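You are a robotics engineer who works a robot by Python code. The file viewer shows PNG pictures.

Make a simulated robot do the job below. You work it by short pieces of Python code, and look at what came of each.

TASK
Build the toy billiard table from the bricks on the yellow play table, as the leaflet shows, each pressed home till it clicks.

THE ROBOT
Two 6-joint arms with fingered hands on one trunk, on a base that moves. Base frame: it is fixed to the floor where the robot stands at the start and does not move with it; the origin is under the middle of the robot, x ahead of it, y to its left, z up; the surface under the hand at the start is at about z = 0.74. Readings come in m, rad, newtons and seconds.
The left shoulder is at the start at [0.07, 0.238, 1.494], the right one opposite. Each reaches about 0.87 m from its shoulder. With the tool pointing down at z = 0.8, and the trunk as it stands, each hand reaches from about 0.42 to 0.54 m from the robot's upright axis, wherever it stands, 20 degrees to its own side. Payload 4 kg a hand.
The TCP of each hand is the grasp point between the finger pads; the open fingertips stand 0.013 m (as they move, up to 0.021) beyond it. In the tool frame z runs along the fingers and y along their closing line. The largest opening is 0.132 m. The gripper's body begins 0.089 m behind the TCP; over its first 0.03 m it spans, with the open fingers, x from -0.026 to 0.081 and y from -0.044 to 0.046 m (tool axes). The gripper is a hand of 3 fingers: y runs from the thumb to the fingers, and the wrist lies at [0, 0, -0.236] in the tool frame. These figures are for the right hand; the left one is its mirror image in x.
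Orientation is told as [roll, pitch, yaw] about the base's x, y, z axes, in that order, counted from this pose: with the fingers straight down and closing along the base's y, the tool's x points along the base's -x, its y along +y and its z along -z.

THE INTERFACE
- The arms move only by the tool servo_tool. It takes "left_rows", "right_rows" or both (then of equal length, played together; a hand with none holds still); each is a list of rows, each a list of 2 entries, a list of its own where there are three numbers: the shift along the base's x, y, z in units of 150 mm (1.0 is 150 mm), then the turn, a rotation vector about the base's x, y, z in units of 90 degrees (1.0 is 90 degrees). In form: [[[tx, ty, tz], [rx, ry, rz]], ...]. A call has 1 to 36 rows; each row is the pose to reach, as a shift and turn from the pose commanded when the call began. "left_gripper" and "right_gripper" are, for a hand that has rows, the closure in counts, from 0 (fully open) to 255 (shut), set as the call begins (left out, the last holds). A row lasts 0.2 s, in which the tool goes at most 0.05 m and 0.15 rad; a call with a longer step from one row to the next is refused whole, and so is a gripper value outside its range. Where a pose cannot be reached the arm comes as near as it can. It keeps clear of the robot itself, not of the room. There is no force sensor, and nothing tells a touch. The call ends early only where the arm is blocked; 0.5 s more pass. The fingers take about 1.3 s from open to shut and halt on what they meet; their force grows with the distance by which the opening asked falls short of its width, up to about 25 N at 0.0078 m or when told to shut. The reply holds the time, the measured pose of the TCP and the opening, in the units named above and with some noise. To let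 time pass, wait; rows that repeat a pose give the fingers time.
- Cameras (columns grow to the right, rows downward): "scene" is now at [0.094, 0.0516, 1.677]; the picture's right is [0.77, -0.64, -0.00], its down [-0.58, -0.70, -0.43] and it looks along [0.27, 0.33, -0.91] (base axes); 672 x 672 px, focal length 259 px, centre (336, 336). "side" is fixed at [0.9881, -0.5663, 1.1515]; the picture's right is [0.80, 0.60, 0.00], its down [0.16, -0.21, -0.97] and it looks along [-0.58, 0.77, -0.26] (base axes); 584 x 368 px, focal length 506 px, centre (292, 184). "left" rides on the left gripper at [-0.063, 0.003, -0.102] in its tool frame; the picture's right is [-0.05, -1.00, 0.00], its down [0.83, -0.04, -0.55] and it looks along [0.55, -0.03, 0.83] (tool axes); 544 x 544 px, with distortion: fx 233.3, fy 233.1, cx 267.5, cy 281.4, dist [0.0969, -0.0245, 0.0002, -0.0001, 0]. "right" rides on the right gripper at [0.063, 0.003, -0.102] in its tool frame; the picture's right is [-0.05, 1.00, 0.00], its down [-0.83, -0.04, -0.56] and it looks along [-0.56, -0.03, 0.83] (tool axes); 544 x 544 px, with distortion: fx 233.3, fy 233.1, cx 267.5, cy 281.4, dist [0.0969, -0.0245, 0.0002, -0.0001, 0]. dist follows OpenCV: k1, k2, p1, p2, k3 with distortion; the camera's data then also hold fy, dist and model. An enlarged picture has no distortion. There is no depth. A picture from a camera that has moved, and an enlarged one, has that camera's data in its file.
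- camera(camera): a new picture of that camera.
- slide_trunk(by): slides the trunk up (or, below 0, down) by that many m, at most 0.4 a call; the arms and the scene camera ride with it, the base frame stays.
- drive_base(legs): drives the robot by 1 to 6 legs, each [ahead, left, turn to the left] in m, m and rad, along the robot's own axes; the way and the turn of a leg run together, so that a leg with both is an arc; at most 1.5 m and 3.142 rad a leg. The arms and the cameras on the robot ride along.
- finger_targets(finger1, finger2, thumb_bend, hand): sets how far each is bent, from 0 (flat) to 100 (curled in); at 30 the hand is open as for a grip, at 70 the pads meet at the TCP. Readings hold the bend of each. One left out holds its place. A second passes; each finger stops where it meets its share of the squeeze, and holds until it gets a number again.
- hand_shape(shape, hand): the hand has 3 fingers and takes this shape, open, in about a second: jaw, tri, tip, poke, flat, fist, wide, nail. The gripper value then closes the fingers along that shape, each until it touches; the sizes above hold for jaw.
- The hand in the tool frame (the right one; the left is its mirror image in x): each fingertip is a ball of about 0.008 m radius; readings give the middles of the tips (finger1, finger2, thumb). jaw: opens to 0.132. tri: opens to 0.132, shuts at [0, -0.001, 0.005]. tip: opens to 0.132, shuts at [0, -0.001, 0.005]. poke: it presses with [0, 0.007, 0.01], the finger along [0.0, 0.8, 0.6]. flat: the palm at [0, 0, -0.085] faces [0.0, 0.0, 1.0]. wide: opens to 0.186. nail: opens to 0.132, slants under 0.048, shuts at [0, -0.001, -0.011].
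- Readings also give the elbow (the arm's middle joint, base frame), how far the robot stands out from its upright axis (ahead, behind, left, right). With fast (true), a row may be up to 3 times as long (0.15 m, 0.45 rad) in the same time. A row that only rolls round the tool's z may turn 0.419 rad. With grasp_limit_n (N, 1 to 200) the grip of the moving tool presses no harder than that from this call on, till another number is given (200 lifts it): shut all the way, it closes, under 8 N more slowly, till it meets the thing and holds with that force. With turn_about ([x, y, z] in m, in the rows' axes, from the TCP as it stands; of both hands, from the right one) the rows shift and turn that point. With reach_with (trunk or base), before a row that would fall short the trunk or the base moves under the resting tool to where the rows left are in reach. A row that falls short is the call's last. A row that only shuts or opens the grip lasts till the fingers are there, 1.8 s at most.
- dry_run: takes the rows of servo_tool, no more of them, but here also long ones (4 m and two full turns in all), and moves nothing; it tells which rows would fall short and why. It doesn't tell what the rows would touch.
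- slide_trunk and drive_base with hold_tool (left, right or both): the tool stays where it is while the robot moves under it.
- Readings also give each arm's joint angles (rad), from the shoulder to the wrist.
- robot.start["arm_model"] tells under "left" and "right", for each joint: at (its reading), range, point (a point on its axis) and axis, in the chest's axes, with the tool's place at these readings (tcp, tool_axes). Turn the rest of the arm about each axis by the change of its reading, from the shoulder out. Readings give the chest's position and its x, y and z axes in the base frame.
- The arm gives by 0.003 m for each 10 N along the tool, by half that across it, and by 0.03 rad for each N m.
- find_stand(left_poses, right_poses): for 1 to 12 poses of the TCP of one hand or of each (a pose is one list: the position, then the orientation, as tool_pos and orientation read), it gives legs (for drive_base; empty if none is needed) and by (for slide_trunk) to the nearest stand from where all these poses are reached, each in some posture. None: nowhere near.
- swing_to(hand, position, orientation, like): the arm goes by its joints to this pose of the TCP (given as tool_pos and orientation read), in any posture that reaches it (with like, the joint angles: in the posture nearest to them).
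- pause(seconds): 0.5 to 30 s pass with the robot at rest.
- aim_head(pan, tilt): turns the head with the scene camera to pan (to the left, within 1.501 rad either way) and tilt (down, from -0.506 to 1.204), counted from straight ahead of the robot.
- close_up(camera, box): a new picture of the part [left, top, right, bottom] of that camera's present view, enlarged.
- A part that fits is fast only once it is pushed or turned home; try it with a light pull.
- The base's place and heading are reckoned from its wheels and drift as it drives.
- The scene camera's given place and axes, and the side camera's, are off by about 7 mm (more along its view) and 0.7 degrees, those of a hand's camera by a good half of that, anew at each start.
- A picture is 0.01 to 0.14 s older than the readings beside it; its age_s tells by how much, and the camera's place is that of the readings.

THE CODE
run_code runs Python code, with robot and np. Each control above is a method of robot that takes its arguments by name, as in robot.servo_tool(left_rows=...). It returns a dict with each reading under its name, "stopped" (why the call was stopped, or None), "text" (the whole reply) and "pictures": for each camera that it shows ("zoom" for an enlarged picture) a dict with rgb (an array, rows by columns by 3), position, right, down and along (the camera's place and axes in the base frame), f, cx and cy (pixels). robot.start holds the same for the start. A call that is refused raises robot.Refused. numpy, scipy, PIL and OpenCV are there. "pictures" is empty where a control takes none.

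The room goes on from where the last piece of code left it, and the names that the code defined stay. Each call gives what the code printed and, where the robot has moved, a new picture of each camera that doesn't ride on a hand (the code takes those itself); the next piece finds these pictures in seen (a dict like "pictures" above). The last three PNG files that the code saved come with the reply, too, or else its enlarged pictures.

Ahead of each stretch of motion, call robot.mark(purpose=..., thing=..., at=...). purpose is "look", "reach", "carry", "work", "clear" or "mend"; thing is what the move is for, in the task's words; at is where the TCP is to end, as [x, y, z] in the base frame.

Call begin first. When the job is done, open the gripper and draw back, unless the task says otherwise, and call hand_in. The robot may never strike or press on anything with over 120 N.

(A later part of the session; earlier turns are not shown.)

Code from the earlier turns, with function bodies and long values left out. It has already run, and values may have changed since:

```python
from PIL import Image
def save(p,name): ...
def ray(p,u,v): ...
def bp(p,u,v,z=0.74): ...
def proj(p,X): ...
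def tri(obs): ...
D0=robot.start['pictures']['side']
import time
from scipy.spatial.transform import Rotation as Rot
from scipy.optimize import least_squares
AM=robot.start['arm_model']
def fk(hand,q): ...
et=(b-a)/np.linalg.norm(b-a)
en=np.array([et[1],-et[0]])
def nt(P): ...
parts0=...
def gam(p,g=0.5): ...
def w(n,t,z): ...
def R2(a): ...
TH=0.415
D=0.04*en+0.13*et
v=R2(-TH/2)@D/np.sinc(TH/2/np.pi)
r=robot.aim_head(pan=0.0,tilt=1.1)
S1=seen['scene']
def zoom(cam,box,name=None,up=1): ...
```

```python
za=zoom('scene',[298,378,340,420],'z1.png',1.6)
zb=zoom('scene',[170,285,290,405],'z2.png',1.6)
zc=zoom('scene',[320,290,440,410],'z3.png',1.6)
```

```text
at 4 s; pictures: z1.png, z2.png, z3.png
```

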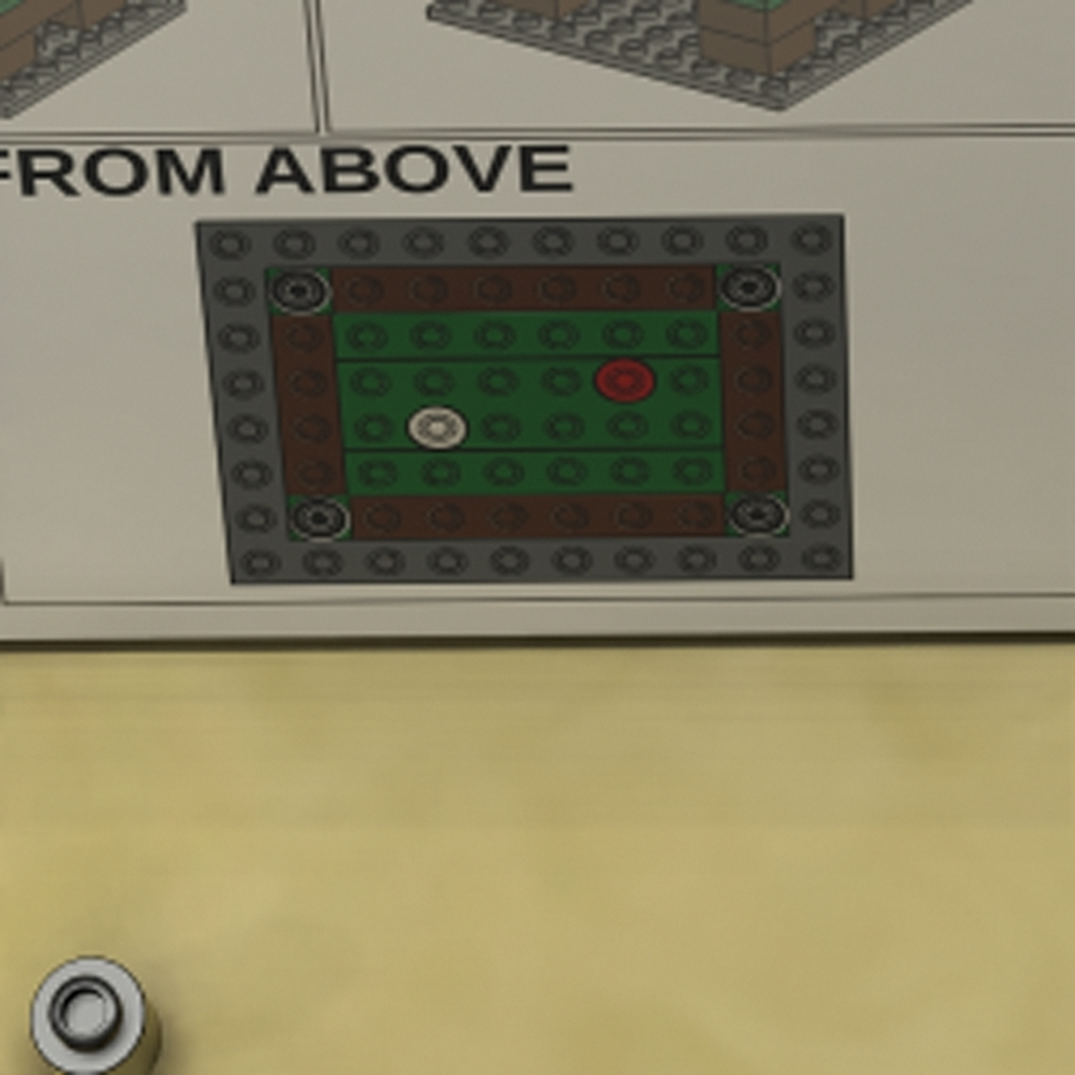

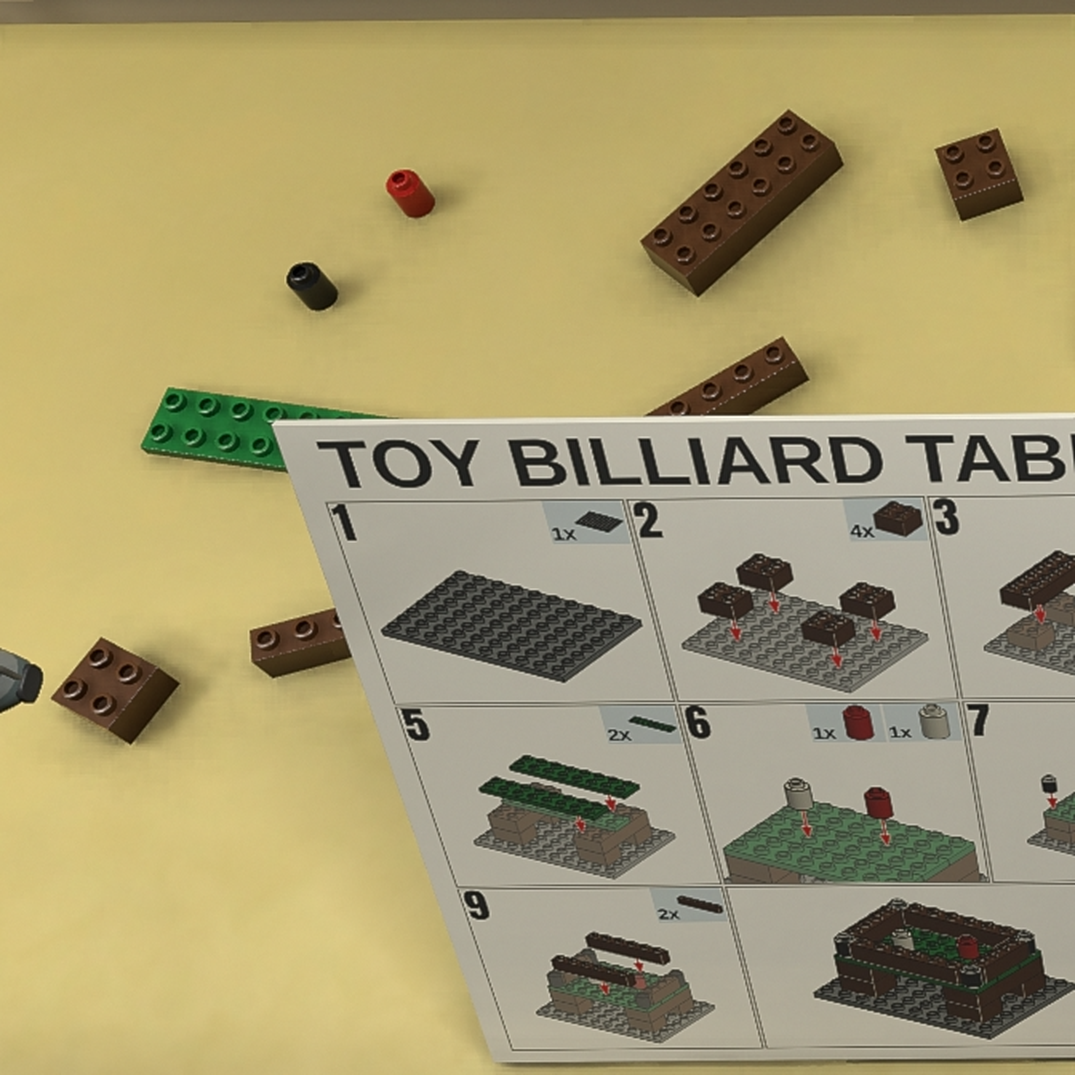

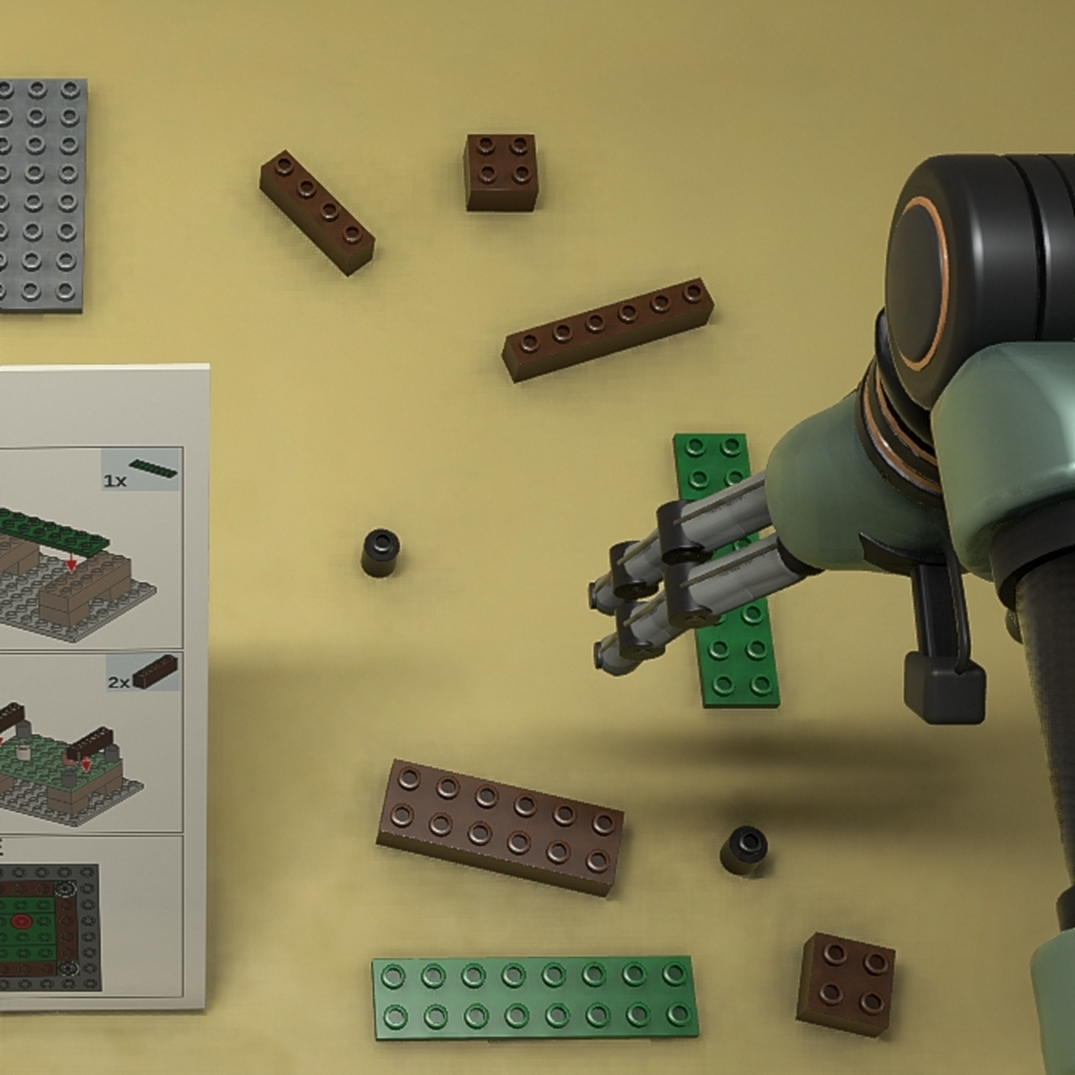

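```python
D1=seen['side']
for u,v in [(134,310),(125,200),(118,140),(118,100)]:
    o,d=ray(D1,u,v)
    for tt in (0.13,0.21):
        s=(tt-o[:2]@et)/(d[:2]@et);P=o+s*d;print(u,v,nt(P),P[2].round(3))
print('leaflet',[nt(bp(S1,u,v)) for u,v in [(225,403.5),(343,403)]], [nt(bp(S1,u,v,1.008)) for u,v in [(200.5,332),(343.3,330.6)]])
print('table',[nt(bp(S1,u,v)) for u,v in [(160,287),(470,285),(512,431),(109,433)]])
def Rtool(yaw): return Rot.from_euler('z',yaw).as_matrix()@np.diag([-1.,1,-1])
def ikw(hand,W):
    # W: wrist point in chest frame -> q1,q2,q4 (normal posture)
    rg=np.array(AM[hand]['range'])
    def f(x):
        q=np.array([x[0],x[1],0,x[2],0,0,0]);return fk(hand,q)[2][5]-W
    s=least_squares(f,[0.3,0.1,1.2],bounds=([rg[0,0],rg[1,0],0.25],[rg[0,1],1.55,rg[3,1]]))
    q=np.array([s.x[0],s.x[1],0,s.x[2],0,0,0]);return s.x,np.linalg.norm(s.fun),fk(hand,q)[2]
def segd(P,a,b):
    s=np.clip((P-a)@(b-a)/((b-a)@(b-a)),0,1);return np.linalg.norm(P-a-s[:,None]*(b-a),axis=1)
LEAF=np.array([[0.521-0.155*s,t,1.01-0.27*s] for s in np.linspace(0,1,8) for t in np.linspace(0.108,0.535,25)])
def test(hand,n0,t0,hd,zs,P):
    Rm=Rot.from_euler('z',hd).as_matrix();o=np.array([n0,t0,zs])
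    W=Rm.T@(np.array(P)+[0,0,0.2364]-o)
    x,e,pts=ikw(hand,W);pts=pts@Rm.T+o
    c=min(segd(LEAF,pts[1],pts[3]).min(),segd(LEAF,pts[3],pts[5]).min())
    return x.round(2),round(e,3),round(c,3)
for n0 in (0.2,0.24):
  for zs in (1.3,1.35,1.4):
    print(n0,zs)
    for P in [(0.79,0.19,0.755),(0.72,0.19,0.755),(0.72,0.19,0.87),(0.77,0.66,0.75),(0.53,0.74,0.75),(0.66,0.5,0.75),(0.312,0.449,0.75)]:
        print('   ',P,*test('left',n0,0.12,0,zs,P))
```

```text
134 310 [0.017 0.13 ] 0.501
134 310 [-0.033  0.21 ] 0.451
125 200 [0.02 0.13] 0.796
125 200 [-0.031  0.21 ] 0.769
118 140 [0.015 0.13 ] 0.943
118 140 [-0.035  0.21 ] 0.927
118 100 [0.025 0.13 ] 1.036
118 100 [-0.025  0.21 ] 1.027
leaflet [array([0.369, 0.529]), array([0.368, 0.105])] [array([0.517, 0.526]), array([0.52 , 0.109])]
table [array([0.889, 0.918]), array([ 0.894, -0.478]), array([ 0.27 , -0.472]), array([0.271, 0.906])]
0.2 1.3
    (0.79, 0.19, 0.755) [ 0.76 -0.28  0.53] 0.0 0.077
    (0.72, 0.19, 0.755) [ 0.39 -0.35  1.11] 0.0 0.01
    (0.72, 0.19, 0.87) [ 0.43 -0.4   1.41] 0.012 0.054
    (0.77, 0.66, 0.75) [0.87 0.48 0.25] 0.028 0.105
    (0.53, 0.74, 0.75) [-0.17  0.96  1.18] 0.0 0.183
    (0.66, 0.5, 0.75) [0.16 0.37 1.41] 0.0 0.014
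    (0.312, 0.449, 0.75) [-1.06  0.68  2.24] 0.0 0.17
0.2 1.35
    (0.79, 0.19, 0.755) [ 0.84 -0.26  0.25] 0.017 0.13
    (0.72, 0.19, 0.755) [ 0.44 -0.31  0.88] 0.0 0.044
    (0.72, 0.19, 0.87) [ 0.38 -0.4   1.31] 0.0 0.085
    (0.77, 0.66, 0.75) [0.8  0.46 0.25] 0.053 0.122
    (0.53, 0.74, 0.75) [-0.03  0.82  0.97] 0.0 0.172
    (0.66, 0.5, 0.75) [0.19 0.32 1.23] 0.0 0.009
    (0.312, 0.449, 0.75) [-0.95  0.49  2.06] 0.0 0.17
0.2 1.4
    (0.79, 0.19, 0.755) [ 0.78 -0.25  0.25] 0.046 0.145
    (0.72, 0.19, 0.755) [ 0.59 -0.27  0.47] 0.0 0.095
    (0.72, 0.19, 0.87) [ 0.39 -0.36  1.16] 0.0 0.114
    (0.77, 0.66, 0.75) [0.74 0.44 0.25] 0.08 0.138
    (0.53, 0.74, 0.75) [0.16 0.7  0.63] 0.0 0.158
    (0.66, 0.5, 0.75) [0.25 0.28 0.99] 0.0 0.034
    (0.312, 0.449, 0.75) [-0.85  0.37  1.87] 0.0 0.17
0.24 1.3
    (0.79, 0.19, 0.755) [ 0.52 -0.32  0.92] 0.0 0.034
    (0.72, 0.19, 0.755) [ 0.24 -0.39  1.31] 0.0 0.003
    (0.72, 0.19, 0.87) [ 0.32 -0.4   1.56] 0.033 0.04
    (0.77, 0.66, 0.75) [0.77 0.51 0.36] 0.0 0.099
    (0.53, 0.74, 0.75) [-0.39  1.08  1.29] 0.0 0.188
    (0.66, 0.5, 0.75) [0.02 0.42 1.56] 0.0 0.015
    (0.312, 0.449, 0.75) [-1.15  0.64  2.23] 0.009 0.161
0.24 1.35
    (0.79, 0.19, 0.755) [ 0.61 -0.28  0.62] 0.0 0.092
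    (0.72, 0.19, 0.755) [ 0.27 -0.35  1.11] 0.0 0.032
    (0.72, 0.19, 0.87) [ 0.27 -0.4   1.46] 0.02 0.073
    (0.77, 0.66, 0.75) [0.76 0.48 0.25] 0.024 0.13
    (0.53, 0.74, 0.75) [-0.22  0.9   1.09] 0.0 0.178
    (0.66, 0.5, 0.75) [0.05 0.36 1.39] 0.0 0.008
    (0.312, 0.449, 0.75) [-1.07  0.49  2.07] 0.0 0.17
0.24 1.4
    (0.79, 0.19, 0.755) [ 0.74 -0.26  0.25] 0.016 0.153
    (0.72, 0.19, 0.755) [ 0.35 -0.31  0.85] 0.0 0.068
    (0.72, 0.19, 0.87) [ 0.24 -0.4   1.35] 0.003 0.105
    (0.77, 0.66, 0.75) [0.7  0.46 0.25] 0.053 0.145
    (0.53, 0.74, 0.75) [-0.04  0.76  0.82] 0.0 0.165
    (0.66, 0.5, 0.75) [0.1  0.31 1.17] 0.0 0.028
    (0.312, 0.449, 0.75) [-0.95  0.37  1.87] 0.0 0.17
at 4 s; pictures: none, as the robot has not moved
```

```python
PL=[(0.79,0.19,0.755),(0.72,0.19,0.755),(0.72,0.29,0.755),(0.72,0.19,0.87),(0.77,0.66,0.75),(0.72,0.70,0.75),(0.53,0.74,0.75),(0.66,0.5,0.75),(0.55,0.65,0.75),(0.312,0.449,0.75),(0.312,0.257,0.75)]
PR=[(0.79,0.29,0.755),(0.72,0.29,0.755),(0.72,0.19,0.755),(0.72,0.29,0.87),(0.76,-0.03,0.75),(0.56,0.034,0.75),(0.375,-0.144,0.75),(0.371,-0.02,0.75),(0.438,-0.005,0.75),(0.312,0.257,0.75)]
for n0,t0,hl,hr,zs in [(0.26,0.24,-0.45,0.45,1.43),(0.25,0.24,-0.55,0.55,1.44),(0.25,0.26,-0.55,0.45,1.42)]:
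    print(n0,t0,hl,hr,zs)
    for P in PL: print('  L',P,*test('left',n0,t0,hl,zs,P))
    for P in PR: print('  R',P,*test('right',n0,t0,hr,zs,P))
```

```text
0.26 0.24 -0.45 0.45 1.43
  L (0.79, 0.19, 0.755) [ 0.43 -0.09  0.7 ] 0.0 0.137
  L (0.72, 0.19, 0.755) [ 0.17 -0.16  1.06] 0.0 0.078
  L (0.72, 0.29, 0.755) [0.   0.02 1.28] 0.0 0.064
  L (0.72, 0.19, 0.87) [ 0.07 -0.23  1.54] 0.0 0.107
  L (0.77, 0.66, 0.75) [-0.05  0.7   0.78] 0.0 0.163
  L (0.72, 0.7, 0.75) [-0.25  0.76  0.87] 0.0 0.176
  L (0.53, 0.74, 0.75) [-0.88  0.81  1.22] 0.0 0.2
  L (0.66, 0.5, 0.75) [-0.41  0.47  1.48] 0.0 0.059
  L (0.55, 0.65, 0.75) [-0.84  0.73  1.46] 0.0 0.119
  L (0.312, 0.449, 0.75) [-1.1  -0.08  1.73] 0.0 0.17
  L (0.312, 0.257, 0.75) [-0.85 -0.4   1.5 ] 0.066 0.133
  R (0.79, 0.29, 0.755) [ 0.42 -0.09  0.7 ] 0.0 0.137
  R (0.72, 0.29, 0.755) [ 0.17 -0.17  1.06] 0.0 0.079
  R (0.72, 0.19, 0.755) [0.   0.01 1.28] 0.0 0.064
  R (0.72, 0.29, 0.87) [ 0.07 -0.24  1.54] 0.0 0.107
  R (0.76, -0.03, 0.75) [-0.11  0.49  1.18] 0.0 0.2
  R (0.56, 0.034, 0.75) [-0.61  0.25  1.7 ] 0.0 0.086
  R (0.375, -0.144, 0.75) [-1.13  0.47  1.59] 0.0 0.277
  R (0.371, -0.02, 0.75) [-1.05  0.15  1.75] 0.0 0.174
  R (0.438, -0.005, 0.75) [-0.92  0.21  1.78] 0.0 0.129
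  R (0.312, 0.257, 0.75) [-0.76 -0.4   1.39] 0.093 0.116
0.25 0.24 -0.55 0.55 1.44
  L (0.79, 0.19, 0.755) [0.38 0.01 0.74] 0.0 0.139
  L (0.72, 0.19, 0.755) [ 0.14 -0.07  1.08] 0.0 0.083
  L (0.72, 0.29, 0.755) [-0.04  0.12  1.28] 0.0 0.075
  L (0.72, 0.19, 0.87) [ 0.04 -0.09  1.57] 0.0 0.109
  L (0.77, 0.66, 0.75) [-0.1   0.73  0.66] 0.0 0.174
  L (0.72, 0.7, 0.75) [-0.3   0.78  0.75] 0.0 0.179
  L (0.53, 0.74, 0.75) [-0.9   0.76  1.11] 0.0 0.196
  L (0.66, 0.5, 0.75) [-0.48  0.54  1.44] 0.0 0.073
  L (0.55, 0.65, 0.75) [-0.88  0.72  1.38] 0.0 0.118
  L (0.312, 0.449, 0.75) [-1.1  -0.08  1.67] 0.0 0.17
  L (0.312, 0.257, 0.75) [-0.83 -0.4   1.49] 0.053 0.136
  R (0.79, 0.29, 0.755) [0.38 0.   0.75] 0.0 0.139
  R (0.72, 0.29, 0.755) [ 0.14 -0.07  1.08] 0.0 0.083
  R (0.72, 0.19, 0.755) [-0.04  0.11  1.28] 0.0 0.074
  R (0.72, 0.29, 0.87) [ 0.04 -0.1   1.57] 0.0 0.109
  R (0.76, -0.03, 0.75) [-0.18  0.57  1.13] 0.0 0.21
  R (0.56, 0.034, 0.75) [-0.66  0.31  1.66] 0.0 0.086
  R (0.375, -0.144, 0.75) [-1.14  0.43  1.5 ] 0.0 0.277
  R (0.371, -0.02, 0.75) [-1.06  0.15  1.69] 0.0 0.174
  R (0.438, -0.005, 0.75) [-0.94  0.23  1.72] 0.0 0.129
  R (0.312, 0.257, 0.75) [-0.74 -0.4   1.39] 0.079 0.119
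0.25 0.26 -0.55 0.45 1.42
  L (0.79, 0.19, 0.755) [ 0.38 -0.02  0.82] 0.0 0.122
  L (0.72, 0.19, 0.755) [ 0.15 -0.1   1.13] 0.0 0.071
  L (0.72, 0.29, 0.755) [-0.03  0.08  1.34] 0.0 0.06
  L (0.72, 0.19, 0.87) [ 0.07 -0.15  1.59] 0.0 0.097
  L (0.77, 0.66, 0.75) [-0.22  0.77  0.9 ] 0.0 0.177
  L (0.72, 0.7, 0.75) [-0.43  0.83  0.98] 0.0 0.192
  L (0.53, 0.74, 0.75) [-1.01  0.82  1.28] 0.0 0.202
  L (0.66, 0.5, 0.75) [-0.5   0.54  1.55] 0.0 0.067
  L (0.55, 0.65, 0.75) [-0.95  0.76  1.52] 0.0 0.12
  L (0.312, 0.449, 0.75) [-1.13 -0.15  1.76] 0.0 0.17
  L (0.312, 0.257, 0.75) [-0.83 -0.4   1.53] 0.079 0.12
  R (0.79, 0.29, 0.755) [ 0.39 -0.06  0.8 ] 0.0 0.12
  R (0.72, 0.29, 0.755) [ 0.14 -0.13  1.13] 0.0 0.067
  R (0.72, 0.19, 0.755) [-0.01  0.07  1.32] 0.0 0.057
  R (0.72, 0.29, 0.87) [ 0.07 -0.18  1.59] 0.0 0.098
  R (0.76, -0.03, 0.75) [-0.1   0.54  1.17] 0.0 0.195
  R (0.56, 0.034, 0.75) [-0.63  0.34  1.72] 0.0 0.086
  R (0.375, -0.144, 0.75) [-1.15  0.54  1.58] 0.003 0.276
  R (0.371, -0.02, 0.75) [-1.08  0.23  1.78] 0.0 0.174
  R (0.438, -0.005, 0.75) [-0.95  0.3   1.8 ] 0.0 0.129
  R (0.312, 0.257, 0.75) [-0.82 -0.4   1.52] 0.081 0.124
at 4 s; pictures: none, as the robot has not moved
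```

```python
import pickle
SZ={};DZ={}
P0={k:bp(D0,u,v,0.745 if k[0] in 'gp' else 0.752) for k,(u,v) in parts0.items()}
for k,P in P0.items():
    u,v=proj(S1,P)[0];SZ[k]=zoom('scene',[u-30,v-30,u+30,v+30])
    u,v=proj(D1,P)[0];DZ[k]=zoom('side',[u-49,v-31,u+49,v+31])
    
R1=robot.camera(camera='right')['pictures']['right'];save(R1,'z1.png')
u,v=proj(R1,P0['k2'])[0];print(u,v)
u,v=proj(R1,P0['gB'])[0];print(u,v)
za=zoom('right',[u-70,v-70,u+70,v+70],'z2.png',1.6)
zb=zoom('side',[205,255,280,302],'z3.png',1.6)
print({k:v for k,v in za.items() if k!='rgb'})
```

```text
387.47923543042083 265.4528719586782
264.3849226996547 266.5388831348963
{'position': array([0.4165, 0.0712, 1.0034]), 'right': array([-0.3516,  0.9361, -0.0018]), 'down': array([0.779 , 0.2936, 0.5541]), 'along': array([ 0.5193,  0.1935, -0.8324]), 'f': 914.3, 'cx': 283.7, 'cy': 329.1, 'age_s': 0.031}
at 4 s; pictures: z1.png, z2.png, z3.png
```

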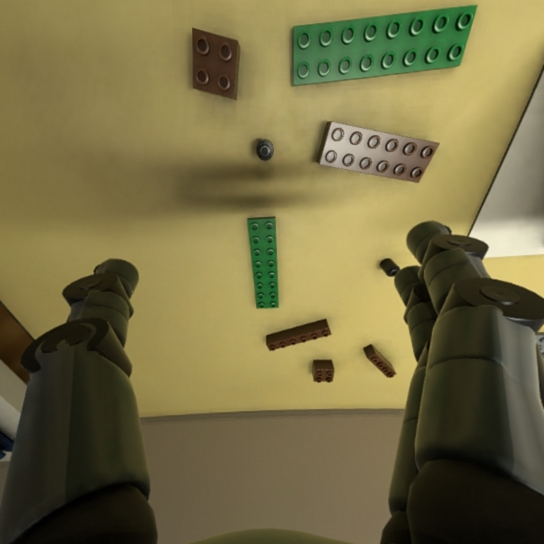

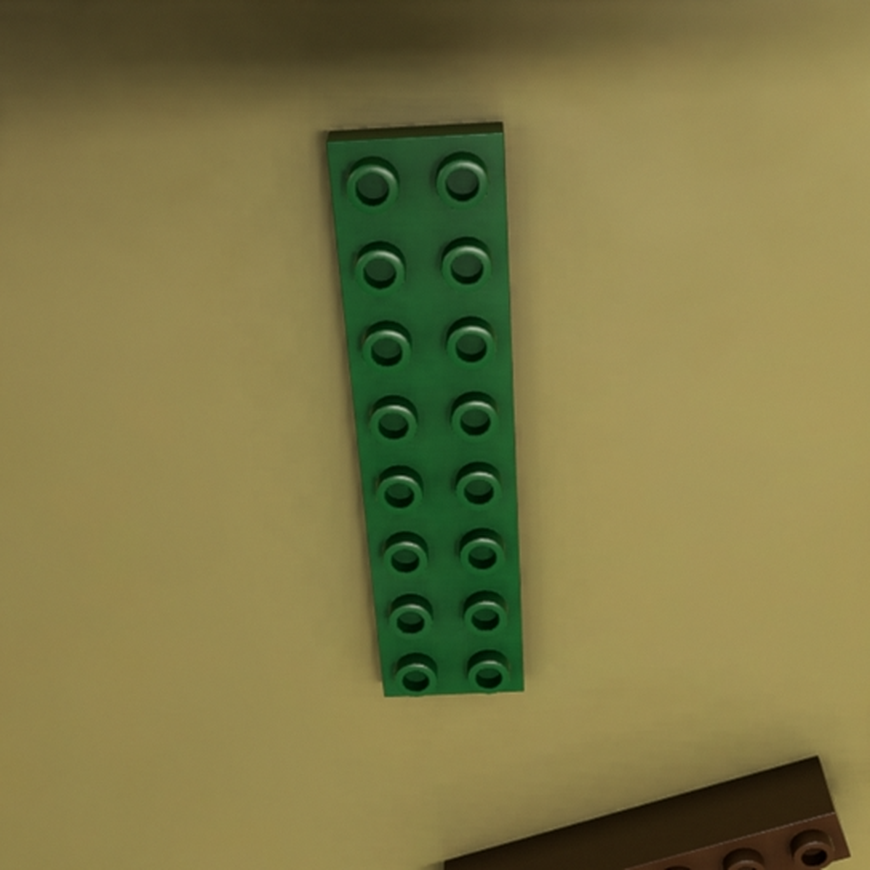

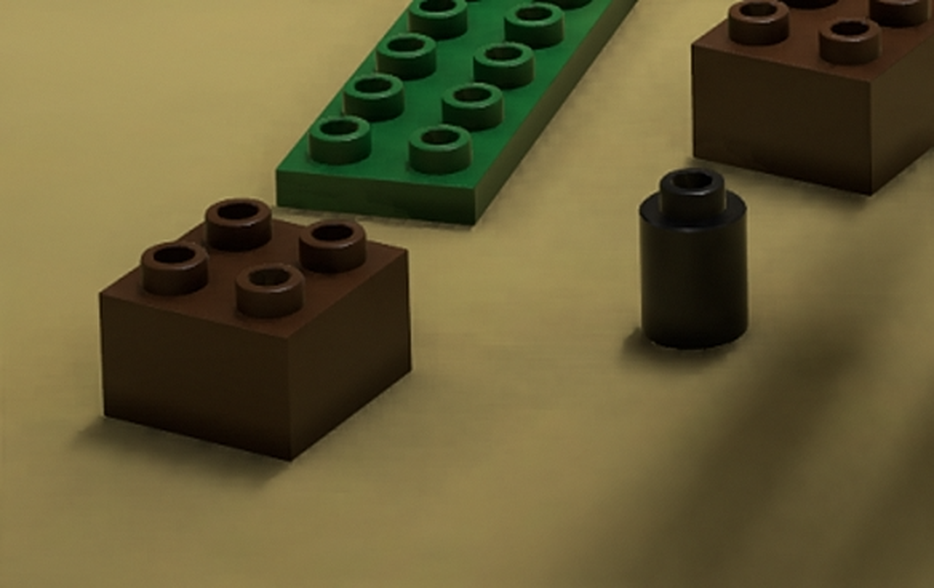

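```python
lib=r'''
import numpy as np,cv2
from scipy.spatial.transform import Rotation as Rot
from scipy.ndimage import map_coordinates,gaussian_filter
from PIL import Image,ImageDraw
DIM=dict(P=0.016,gap=0.0002,HB=0.0192,HP=0.0064,rs=0.0047,hs=0.0045,rh=0.0031,rr=0.0079)
KIND=dict(b22=(2,2,'HB'),b26=(6,2,'HB'),b14=(4,1,'HB'),b16=(6,1,'HB'),g=(8,2,'HP'),plate=(10,8,'HP'),r=(1,1,'HB'))
def kind(k):
    if k=='plate':return 'plate'
    if k[0]=='b':return k[:3]
    return 'g' if k[0]=='g' else 'r'
def TT(p=(0,0,0),yaw=0,R=None):
    T=np.eye(4);T[:3,3]=p;T[:3,:3]=Rot.from_euler('z',yaw).as_matrix() if R is None else R;return T
def inv(T): return np.linalg.inv(T)
def ap(T,X): return np.asarray(X)@T[:3,:3].T+T[:3,3]
def yawof(T): return np.arctan2(T[1,0],T[0,0])
def geo(kd):
    nx,ny,h=KIND[kd];P=DIM['P']
    st=np.array([[(i-(nx-1)/2)*P,(j-(ny-1)/2)*P] for i in range(nx) for j in range(ny)])
    return nx*P/2-DIM['gap']/2,ny*P/2-DIM['gap']/2,DIM[h],st
def samples(kd,C,step=0.0012,nc=20):
    a,b,h,st=geo(kd);X=[];T=[];L=[]
    def line(p,q,l):
        p=np.array(p,float);q=np.array(q,float);n=max(2,int(np.linalg.norm(q-p)/step));s=(np.arange(n)+.5)/n
        X.append(p+s[:,None]*(q-p));T.append(np.tile((q-p)/np.linalg.norm(q-p),(n,1)));L.extend([l]*n)
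    def circ(c,z,r,l,n,front=False):
        t=np.arange(n)*2*np.pi/n;N=np.stack([np.cos(t),np.sin(t),0*t],1);x=np.array([c[0],c[1],z])+r*N
        m=((C-x)*N).sum(1)>0.1*np.linalg.norm((C-x)[:,:2],axis=1) if front else np.ones(n,bool)
        X.append(x[m]);T.append(np.stack([-np.sin(t),np.cos(t),0*t],1)[m]);L.extend([l]*m.sum())
    def sil(c,z0,z1,r,l):
        d=C[:2]-c;D=np.linalg.norm(d)
        if D<3*r:return
        a0=np.arctan2(d[1],d[0]);da=np.arccos(r/D)
        for s in(-1,1):
            p=c+r*np.array([np.cos(a0+s*da),np.sin(a0+s*da)]);line([*p,z0],[*p,z1],l)
    if kd=='r':
        r=DIM['rr'];circ((0,0),h,r,0,48);circ((0,0),0,r,1,48,True);sil(np.zeros(2),0,h,r,2)
    else:
        cs=[(a,-b),(a,b),(-a,b),(-a,-b)];f=[C[0]>a,C[1]>b,C[0]<-a,C[1]<-b]
        for i in range(4):
            p,q=cs[i],cs[(i+1)%4];line([*p,h],[*q,h],0)
            if f[i]:line([*p,0],[*q,0],1)
            if f[i] or f[i-1]:line([*p,0],[*p,h],2)
    for c in st:
        circ(c,h+DIM['hs'],DIM['rs'],3,nc);circ(c,h+DIM['hs'],DIM['rh'],4,nc);circ(c,h,DIM['rs'],5,nc,True);sil(c,h,h+DIM['hs'],DIM['rs'],6)
    return np.vstack(X),np.vstack(T),np.array(L)
def _cyl(X,D,c,r,z0,z1):
    # segment X+sD, s in(0,1) against upright cylinders at c (m,2)
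    o=X[:,None,:2]-c[None];d=D[:,None,:2];A=(d*d).sum(2)+1e-18;B=(o*d).sum(2);Cc=(o*o).sum(2)-r*r;q=B*B-A*Cc
    sq=np.sqrt(np.maximum(q,0));s0=(-B-sq)/A;s1=(-B+sq)/A
    t0=(z0-X[:,2])/D[:,2];t1=(z1-X[:,2])/D[:,2];lo=np.minimum(t0,t1)[:,None];hi=np.maximum(t0,t1)[:,None]
    return ((q>0)&(np.minimum(np.minimum(s1,hi),1)>np.maximum(np.maximum(s0,lo),0))).any(1)
def hidden(kd,X,C,m):
    a,b,h,st=geo(kd);D=C-X;D=np.where(np.abs(D)<1e-9,1e-9,D)
    if kd=='r': H=_cyl(X,D,np.zeros((1,2)),DIM['rr']+m,-m,h+m)
    else:
        t0=(np.array([-a-m,-b-m,-m])-X)/D;t1=(np.array([a+m,b+m,h+m])-X)/D
        H=np.minimum(np.maximum(t0,t1).min(1),1)>np.maximum(np.minimum(t0,t1).max(1),0)
    return H|_cyl(X,D,st,DIM['rs']+m,h-m,h+DIM['hs']+m)
def capshid(X,C,caps):
    H=np.zeros(len(X),bool);D=C-X;L2=(D*D).sum(1)
    for p,q,r in caps:
        for s in np.linspace(0,1,max(1,int(np.linalg.norm(np.subtract(q,p))/(r*0.5))+1)):
            c=np.array(p)+s*(np.subtract(q,p));t=np.clip(((c-X)*D).sum(1)/L2,0,1);H|=np.linalg.norm(X+t[:,None]*D-c,axis=1)<r
    return H
def pj(p,X):
    X=np.atleast_2d(X)-p['position'];z=X@p['along']
    return np.stack([p['f']*(X@p['right'])/z+p['cx']+PXO,p['f']*(X@p['down'])/z+p['cy']+PXO],1)
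PXO=0.0
def visible(group,T,p,occ=(),caps=(),labels=None):
    # group: list of (kind,Trel); returns points in the group's frame
    Cg=ap(inv(T),p['position']);XX=[];TTn=[];LL=[]
    for i,(kd,Tr) in enumerate(group):
        C=ap(inv(Tr),Cg);X,Tn,L=samples(kd,C);m=~hidden(kd,X,C,-0.0002)
        if labels is not None:m&=np.isin(L,labels)
        X=ap(Tr,X[m]);Tn=Tn[m]@Tr[:3,:3].T;L=L[m]
        uv=pj(p,ap(T,X));H,W=p['rgb'].shape[:2];m=(uv[:,0]>6)&(uv[:,0]<W-7)&(uv[:,1]>6)&(uv[:,1]<H-7)&((ap(T,X)-p['position'])@p['along']>0.01)
        X,Tn,L=X[m],Tn[m],L[m]
        if len(X)==0:continue
        m=np.ones(len(X),bool)
        for j,(k2,T2) in enumerate(group):
            if j!=i:m&=~hidden(k2,ap(inv(T2),X),ap(inv(T2),Cg),0.0005)
        for k2,T2 in occ:
            A=inv(T2)@T;m&=~hidden(k2,ap(A,X),ap(A,Cg),0.0008)
        if len(caps):m&=~capshid(ap(T,X),p['position'],caps)
        XX.append(X[m]);TTn.append(Tn[m]);LL.append(L[m])
    if not XX:return np.zeros((0,3)),np.zeros((0,3)),np.zeros(0,int)
    return np.vstack(XX),np.vstack(TTn),np.concatenate(LL)
def grads(p,s):
    c=p.setdefault('_g',{});s=round(s,1)
    if s not in c:
        a=np.asarray(p['rgb']).astype(np.float32);a=np.sqrt(a+6)*16;a=cv2.GaussianBlur(a,(0,0),s)
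        c[s]=(cv2.Sobel(a,cv2.CV_32F,1,0)/8*s,cv2.Sobel(a,cv2.CV_32F,0,1)/8*s)
    return c[s]
def gsamp(p,s,uv,n):
    gx,gy=grads(p,s);sh=uv.shape[:-1];u=uv[...,0].astype(np.float32).reshape(len(uv),-1);v=uv[...,1].astype(np.float32).reshape(len(uv),-1)
    a=cv2.remap(gx,u,v,cv2.INTER_LINEAR).reshape(*sh,3);b=cv2.remap(gy,u,v,cv2.INTER_LINEAR).reshape(*sh,3)
    gn=np.linalg.norm(a*n[...,0:1]+b*n[...,1:2],axis=-1);gt=np.linalg.norm(-a*n[...,1:2]+b*n[...,0:1],axis=-1)
    return gn,gt
def uvn(p,T,X,Tn):
    Xw=ap(T,X);uv=pj(p,Xw);t=pj(p,Xw+1e-4*Tn@T[:3,:3].T)-uv;t/=np.linalg.norm(t,axis=1)[:,None]+1e-12
    return uv,np.stack([-t[:,1],t[:,0]],1)
def move(T,d,c=None):
    T2=T.copy();R=Rot.from_rotvec(d[3:]).as_matrix();c=T[:3,3] if c is None else c
    T2[:3,:3]=R@T[:3,:3];T2[:3,3]=c+R@(T[:3,3]-c)+d[:3];return T2
def scale(p,T): return p['f']/max(0.03,(T[:3,3]-p['position'])@p['along'])
def coarse(group,T,pics,rng=0.008,st=0.001,yaws=(0,),zs=(0,),occ=(),caps=(),maxn=350):
    best=(-1e9,None);g=np.arange(-rng,rng+1e-9,st);G=np.array([[x,y,z] for x in g for y in g for z in zs])
    for yw in yaws:
        T1=move(T,np.array([0,0,0,0,0,yw]));sc=np.zeros(len(G));N=0
        for p in pics:
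            X,Tn,L=visible(group,T1,p,occ,caps)
            if len(X)<5:continue
            k=max(1,len(X)//maxn);k+=(k%2==0)and k>1;X,Tn,L=X[::k],Tn[::k],L[::k];uv,n=uvn(p,T1,X,Tn);wt=np.where(L<=2,2.,1.)
            U=pj(p,(ap(T1,X)[:,None]+G[None]).reshape(-1,3)).reshape(len(X),len(G),2)
            gn,gt=gsamp(p,max(1,0.5*st*scale(p,T)),U,n[:,None]);sc+=(wt[:,None]*(np.sqrt(gn+.5)-np.sqrt(gt+.5))).sum(0);N+=wt.sum()
        sc/=max(N,1);i=sc.argmax()
        if sc[i]>best[0]:best=(sc[i],move(T1,np.r_[G[i],0,0,0]))
    return best[1],best[0]
def match(p,T,X,Tn,R):
    uv,n=uvn(p,T,X,Tn);Rp=max(2.5,R*scale(p,T));o=np.arange(-Rp,Rp+.01,0.25 if Rp<8 else .5)
    gn,gt=gsamp(p,1.0 if Rp<8 else 1.5,uv[:,None]+o[None,:,None]*n[:,None],n[:,None])
    pk=np.zeros_like(gn,bool);pk[:,1:-1]=(gn[:,1:-1]>=gn[:,:-2])&(gn[:,1:-1]>gn[:,2:])
    s=np.where(pk&(gn>1.5*gt),gn*np.exp(-.5*(o/(0.7*Rp))**2),0);i=s.argmax(1);r=np.arange(len(X));ok=s[r,i]>1.2
    i=np.clip(i,2,len(o)-3);a,b,c=gn[r,i-2],gn[r,i],gn[r,i+2];off=o[i]+np.clip(.5*(a-c)/np.minimum(a-2*b+c,-1e-6),-.5,.5)*2*(o[1]-o[0])
    return uv+off[:,None]*n,n,np.where(ok,np.minimum(b,8)/8,0)
LW=np.array([1,.6,1,1,.8,.6,.8])
def fit(group,T,pics,dof=(0,1,2,5),Rs=(.0015,.001,.0006,.0005,.0004),occ=(),caps=(),labels=None,prior=None,ret=False):
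    dof=list(dof);T0=T.copy()
    for R in Rs:
        M=[]
        for p in pics:
            X,Tn,L=visible(group,T,p,occ,caps,labels)
            if len(X)<3:continue
            q,n,wt=match(p,T,X,Tn,R);M.append((p,X,q,n,wt*LW[L],L))
        def res(T): return np.concatenate([((pj(p,ap(T,X))-q)*n).sum(1) for p,X,q,n,wt,L in M])
        W0=np.concatenate([m[4] for m in M])
        for it in range(4):
            r=res(T);J=np.stack([(res(move(T,np.eye(6)[k]*1e-5))-r)/1e-5 for k in dof],1)
            sg=max(.35,1.48*np.median(np.abs(r[W0>0])));W=W0/(1+(r/(1.5*sg))**2)
            A=J.T@(W[:,None]*J)/sg**2/4;b=-J.T@(W*r)/sg**2/4
            if prior is not None:
                e=np.r_[T[:3,3]-T0[:3,3],Rot.from_matrix(T[:3,:3]@T0[:3,:3].T).as_rotvec()][dof];iv=1/np.array(prior)[dof]**2;A=A+np.diag(iv);b=b-iv*e
            d=np.zeros(6);d[dof]=np.linalg.solve(A+1e-6*np.eye(len(dof)),b);T=move(T,d)
    sd=np.zeros(6);sd[dof]=np.sqrt(np.diag(np.linalg.inv(A+1e-6*np.eye(len(dof)))))
    info=dict(n=int((W0>0).sum()),N=len(W0),sg=round(float(sg),2),sd=(sd*1e3).round(2).tolist())
    if ret:info['M']=M
    return T,info
def overlay(p,items,name=None,up=2,occ=(),caps=(),crop=False,g=0.75):
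    a=(255*(np.asarray(p['rgb'])/255.)**g).astype(np.uint8);im=Image.fromarray(a);im=im.resize((int(im.width*up),int(im.height*up)),Image.BICUBIC);d=ImageDraw.Draw(im);al=[]
    cols=[(0,255,255),(255,0,255),(255,255,0),(255,80,0)]
    for i,(group,T) in enumerate(items):
        o=list(occ)+[(k,T2@Tr) for j,(g2,T2) in enumerate(items) if j!=i for k,Tr in g2]
        X,Tn,L=visible(group,T,p,o,caps)
        if len(X)==0:continue
        uv=(pj(p,ap(T,X))+.5)*up-.5;al.append(uv)
        for u,v in uv:d.rectangle([u-.4,v-.4,u+.9,v+.9],fill=cols[i%4])
    if crop and al:
        al=np.vstack(al);im=im.crop((*np.maximum(al.min(0)-25,0).astype(int),*np.minimum(al.max(0)+25,im.size).astype(int)))
    if name:im.save(name)
    return im
def sheet(ims,name,cols=4,cell=300):
    rows=(len(ims)+cols-1)//cols;S=Image.new('RGB',(cols*cell,rows*cell))
    for i,im in enumerate(ims):
        s=cell/max(im.size);S.paste(im.resize((int(im.width*s),int(im.height*s)),Image.LANCZOS),(i%cols*cell,i//cols*cell))
    S.save(name)
def one(k): return [(kind(k),np.eye(4))]
'''
open('lib.py','w').write(lib);exec(lib)
a=[robot.camera(camera='right') for i in range(8)]
print(a[0].keys())
print(np.std([x['pictures']['right']['position'] for x in a],0),np.std([x['pictures']['right']['along'] for x in a],0),np.std([x['pictures']['right']['right'] for x in a],0))
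print([x['right_tool_pos'] for x in a] if 'right_tool_pos' in a[0] else a[0]['text'])
```

```text
dict_keys(['stopped', 'text', 'taken', 'pictures'])
[5.55111512e-17 0.00000000e+00 0.00000000e+00] [0.00000000e+00 0.00000000e+00 1.11022302e-16] [5.55111512e-17 1.11022302e-16 2.16840434e-19]
taken
at 4 s; pictures: none, as the robot has not moved
```

```python
t_=time.time();FS={};ims=[]
for k,P in P0.items():
    kd=kind(k);T=TT([P[0],P[1],0.74],TH)
    yaws=[0] if kd in('r','plate') else np.radians(np.arange(0,90 if kd=='b22' else 180,4))
    T,s=coarse(one(k),T,[SZ[k]],rng=0.02,st=0.002,yaws=yaws)
    T,s=coarse(one(k),T,[SZ[k]],rng=0.002,st=0.0005,yaws=[0] if kd=='r' else np.radians([-2,-1,0,1,2]))
    T,info=fit(one(k),T,[SZ[k]],dof=(0,1) if kd=='r' else (0,1,5))
    FS[k]=T;print(k,nt(T[:3,3]),round(np.degrees(yawof(T)-TH),1),round(s,2),info)
    ims.append(overlay(SZ[k],[(one(k),T)],crop=True,up=2))
sheet(ims,'z1.png',5,300);print(time.time()-t_)
```

```text
b22a [ 0.376 -0.149] 76.1 2.35 {'n': 407, 'N': 424, 'sg': 0.72, 'sd': [0.04, 0.04, 0.0, 0.0, 0.0, 3.41]}
gA [ 0.372 -0.026] 90.3 2.74 {'n': 1252, 'N': 1297, 'sg': 0.85, 'sd': [0.03, 0.03, 0.0, 0.0, 0.0, 0.65]}
b26a [ 0.441 -0.016] 76.0 2.8 {'n': 1016, 'N': 1027, 'sg': 0.69, 'sd': [0.02, 0.03, 0.0, 0.0, 0.0, 0.84]}
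k1 [ 0.43  -0.115] 0.0 2.58 {'n': 156, 'N': 158, 'sg': 0.82, 'sd': [0.09, 0.07, 0.0, 0.0, 0.0, 0.0]}
gB [ 0.559 -0.124] -0.4 1.52 {'n': 862, 'N': 1293, 'sg': 0.79, 'sd': [0.04, 0.03, 0.0, 0.0, 0.0, 0.7]}
k2 [0.564 0.027] 0.0 3.08 {'n': 145, 'N': 158, 'sg': 0.78, 'sd': [0.09, 0.07, 0.0, 0.0, 0.0, 0.0]}
b16a [ 0.674 -0.083] 108.3 2.65 {'n': 620, 'N': 656, 'sg': 0.83, 'sd': [0.05, 0.05, 0.0, 0.0, 0.0, 1.48]}
b14a [0.738 0.048] 38.7 2.6 {'n': 436, 'N': 469, 'sg': 0.91, 'sd': [0.07, 0.07, 0.0, 0.0, 0.0, 3.19]}
b22b [ 0.76 -0.04] -1.0 2.93 {'n': 407, 'N': 424, 'sg': 0.65, 'sd': [0.05, 0.04, 0.0, 0.0, 0.0, 3.4]}
plate [0.77  0.236] -0.5 1.6 {'n': 3671, 'N': 5170, 'sg': 0.71, 'sd': [0.02, 0.02, 0.0, 0.0, 0.0, 0.34]}
b22c [0.786 0.371] 22.1 3.06 {'n': 371, 'N': 382, 'sg': 0.69, 'sd': [0.05, 0.05, 0.0, 0.0, 0.0, 3.94]}
b26b [0.771 0.482] 141.4 2.79 {'n': 999, 'N': 1025, 'sg': 0.79, 'sd': [0.04, 0.04, 0.0, 0.0, 0.0, 1.26]}
b16b [0.658 0.485] 125.9 1.79 {'n': 388, 'N': 625, 'sg': 0.61, 'sd': [0.05, 0.05, 0.0, 0.0, 0.0, 2.09]}
red [0.776 0.641] 0.0 3.0 {'n': 148, 'N': 152, 'sg': 1.13, 'sd': [0.12, 0.15, 0.0, 0.0, 0.0, 0.0]}
k3 [0.725 0.676] 0.0 3.29 {'n': 150, 'N': 154, 'sg': 1.6, 'sd': [0.16, 0.21, 0.0, 0.0, 0.0, 0.0]}
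gC [0.649 0.672] 81.1 1.66 {'n': 748, 'N': 1291, 'sg': 0.87, 'sd': [0.04, 0.05, 0.0, 0.0, 0.0, 1.19]}
b14b [0.54  0.657] 106.9 1.12 {'n': 196, 'N': 466, 'sg': 0.73, 'sd': [0.1, 0.11, 0.0, 0.0, 0.0, 6.28]}
b22d [0.527 0.72 ] 64.1 0.97 {'n': 166, 'N': 426, 'sg': 1.06, 'sd': [0.1, 0.18, 0.0, 0.0, 0.0, 7.97]}
k4 [0.315 0.25 ] 0.0 2.44 {'n': 148, 'N': 156, 'sg': 0.88, 'sd': [0.07, 0.08, 0.0, 0.0, 0.0, 0.0]}
white [0.315 0.441] 0.0 2.4 {'n': 147, 'N': 158, 'sg': 0.85, 'sd': [0.06, 0.08, 0.0, 0.0, 0.0, 0.0]}
30.82218360900879
at 4 s; pictures: z1.png
```

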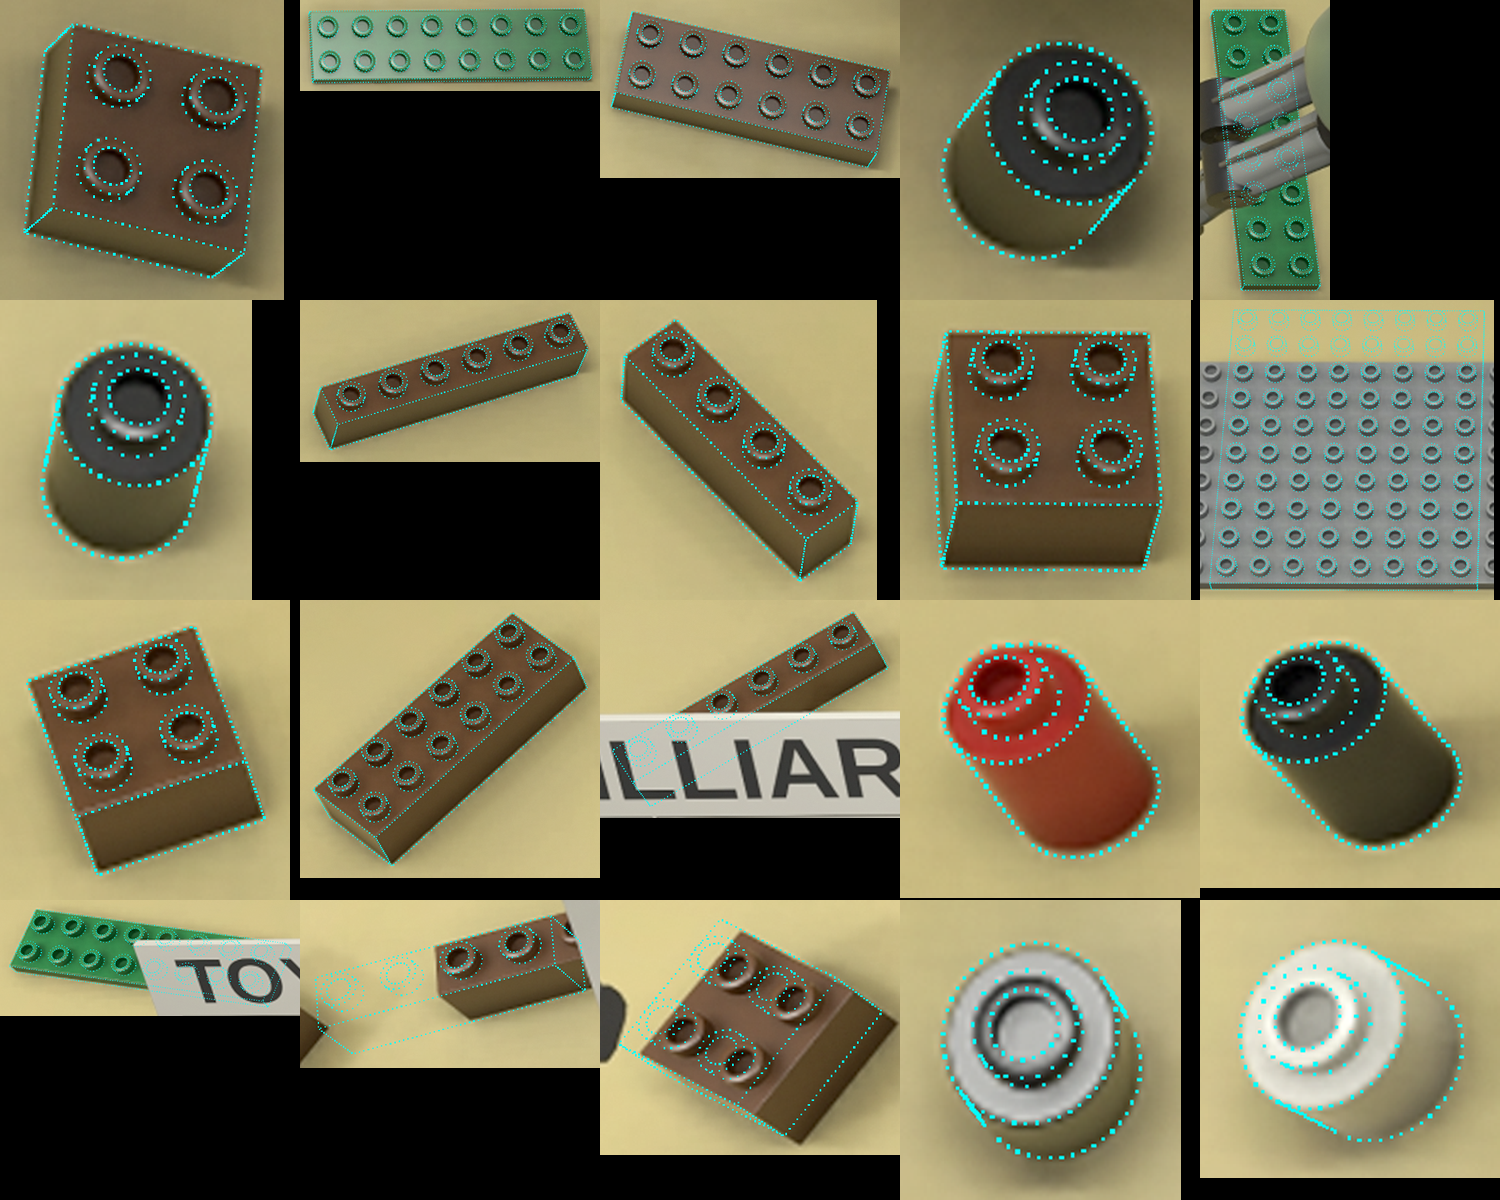

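```python
def Tnt(n,t,deg,z=0.74): return TT(w(n,t,z),TH+np.radians(deg))
ims=[]
for k,T in dict(plate=Tnt(0.754,0.236,89.5),b14b=Tnt(0.549,0.626,106.9),b22d=Tnt(0.527,0.714,62)).items():
    T,s=coarse(one(k),T,[SZ[k]],rng=0.007,st=0.001,yaws=np.radians([-4,-2,0,2,4] if k!='plate' else [0]))
    T,info=fit(one(k),T,[SZ[k]],dof=(0,1,5));FS[k]=T;print(k,nt(T[:3,3]),round(np.degrees(yawof(T)-TH),1),round(s,2),info)
    ims.append(overlay(SZ[k],[(one(k),T)],crop=True,up=2))
# right hand camera views of the near parts
RZ={};FR={}
for k in ['gA','b26a','b22a','gB','k1']:
    u,v=proj(R1,FS[k][:3,3]+[0,0,.01])[0];h=dict(gA=105,b26a=75,b22a=48,gB=60,k1=46)[k];v=max(v,h)
    RZ[k]=zoom('right',[u-h,v-h,u+h,v+h])
    T,s=coarse(one(k),FS[k],[RZ[k]],rng=0.016,st=0.001)
    T,info=fit(one(k),T,[RZ[k]],dof=(0,1,2,5) if k!='k1' else (0,1));FR[k]=T
    print(k,nt(T[:3,3]),T[2,3].round(4),round(np.degrees(yawof(T)-TH),1),round(s,2),info)
    ims.append(overlay(RZ[k],[(one(k),T)],crop=True,up=2))
sheet(ims,'z1.png',4,400)
```

```text
plate [0.754 0.236] 89.5 2.38 {'n': 5020, 'N': 5162, 'sg': 0.7, 'sd': [0.02, 0.01, 0.0, 0.0, 0.0, 0.25]}
b14b [0.55  0.627] 106.2 1.52 {'n': 258, 'N': 466, 'sg': 0.88, 'sd': [0.07, 0.09, 0.0, 0.0, 0.0, 4.64]}
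b22d [0.524 0.715] 63.3 3.34 {'n': 398, 'N': 424, 'sg': 0.91, 'sd': [0.05, 0.06, 0.0, 0.0, 0.0, 4.08]}
gA [ 0.372 -0.017] 0.7418 90.4 2.72 {'n': 1264, 'N': 1288, 'sg': 0.75, 'sd': [0.04, 0.04, 0.13, 0.0, 0.0, 0.43]}
b26a [ 0.441 -0.007] 0.7421 76.3 2.73 {'n': 907, 'N': 926, 'sg': 0.8, 'sd': [0.02, 0.07, 0.16, 0.0, 0.0, 0.62]}
b22a [ 0.376 -0.141] 0.7411 76.4 2.29 {'n': 416, 'N': 424, 'sg': 0.9, 'sd': [0.02, 0.05, 0.24, 0.0, 0.0, 1.45]}
gB [ 0.559 -0.115] 0.7437 -0.1 2.59 {'n': 1113, 'N': 1177, 'sg': 0.78, 'sd': [0.08, 0.03, 0.16, 0.0, 0.0, 0.55]}
k1 [ 0.431 -0.107] 0.74 0.0 2.08 {'n': 113, 'N': 118, 'sg': 0.69, 'sd': [0.03, 0.03, 0.0, 0.0, 0.0, 0.0]}
at 4 s; pictures: z1.png
```

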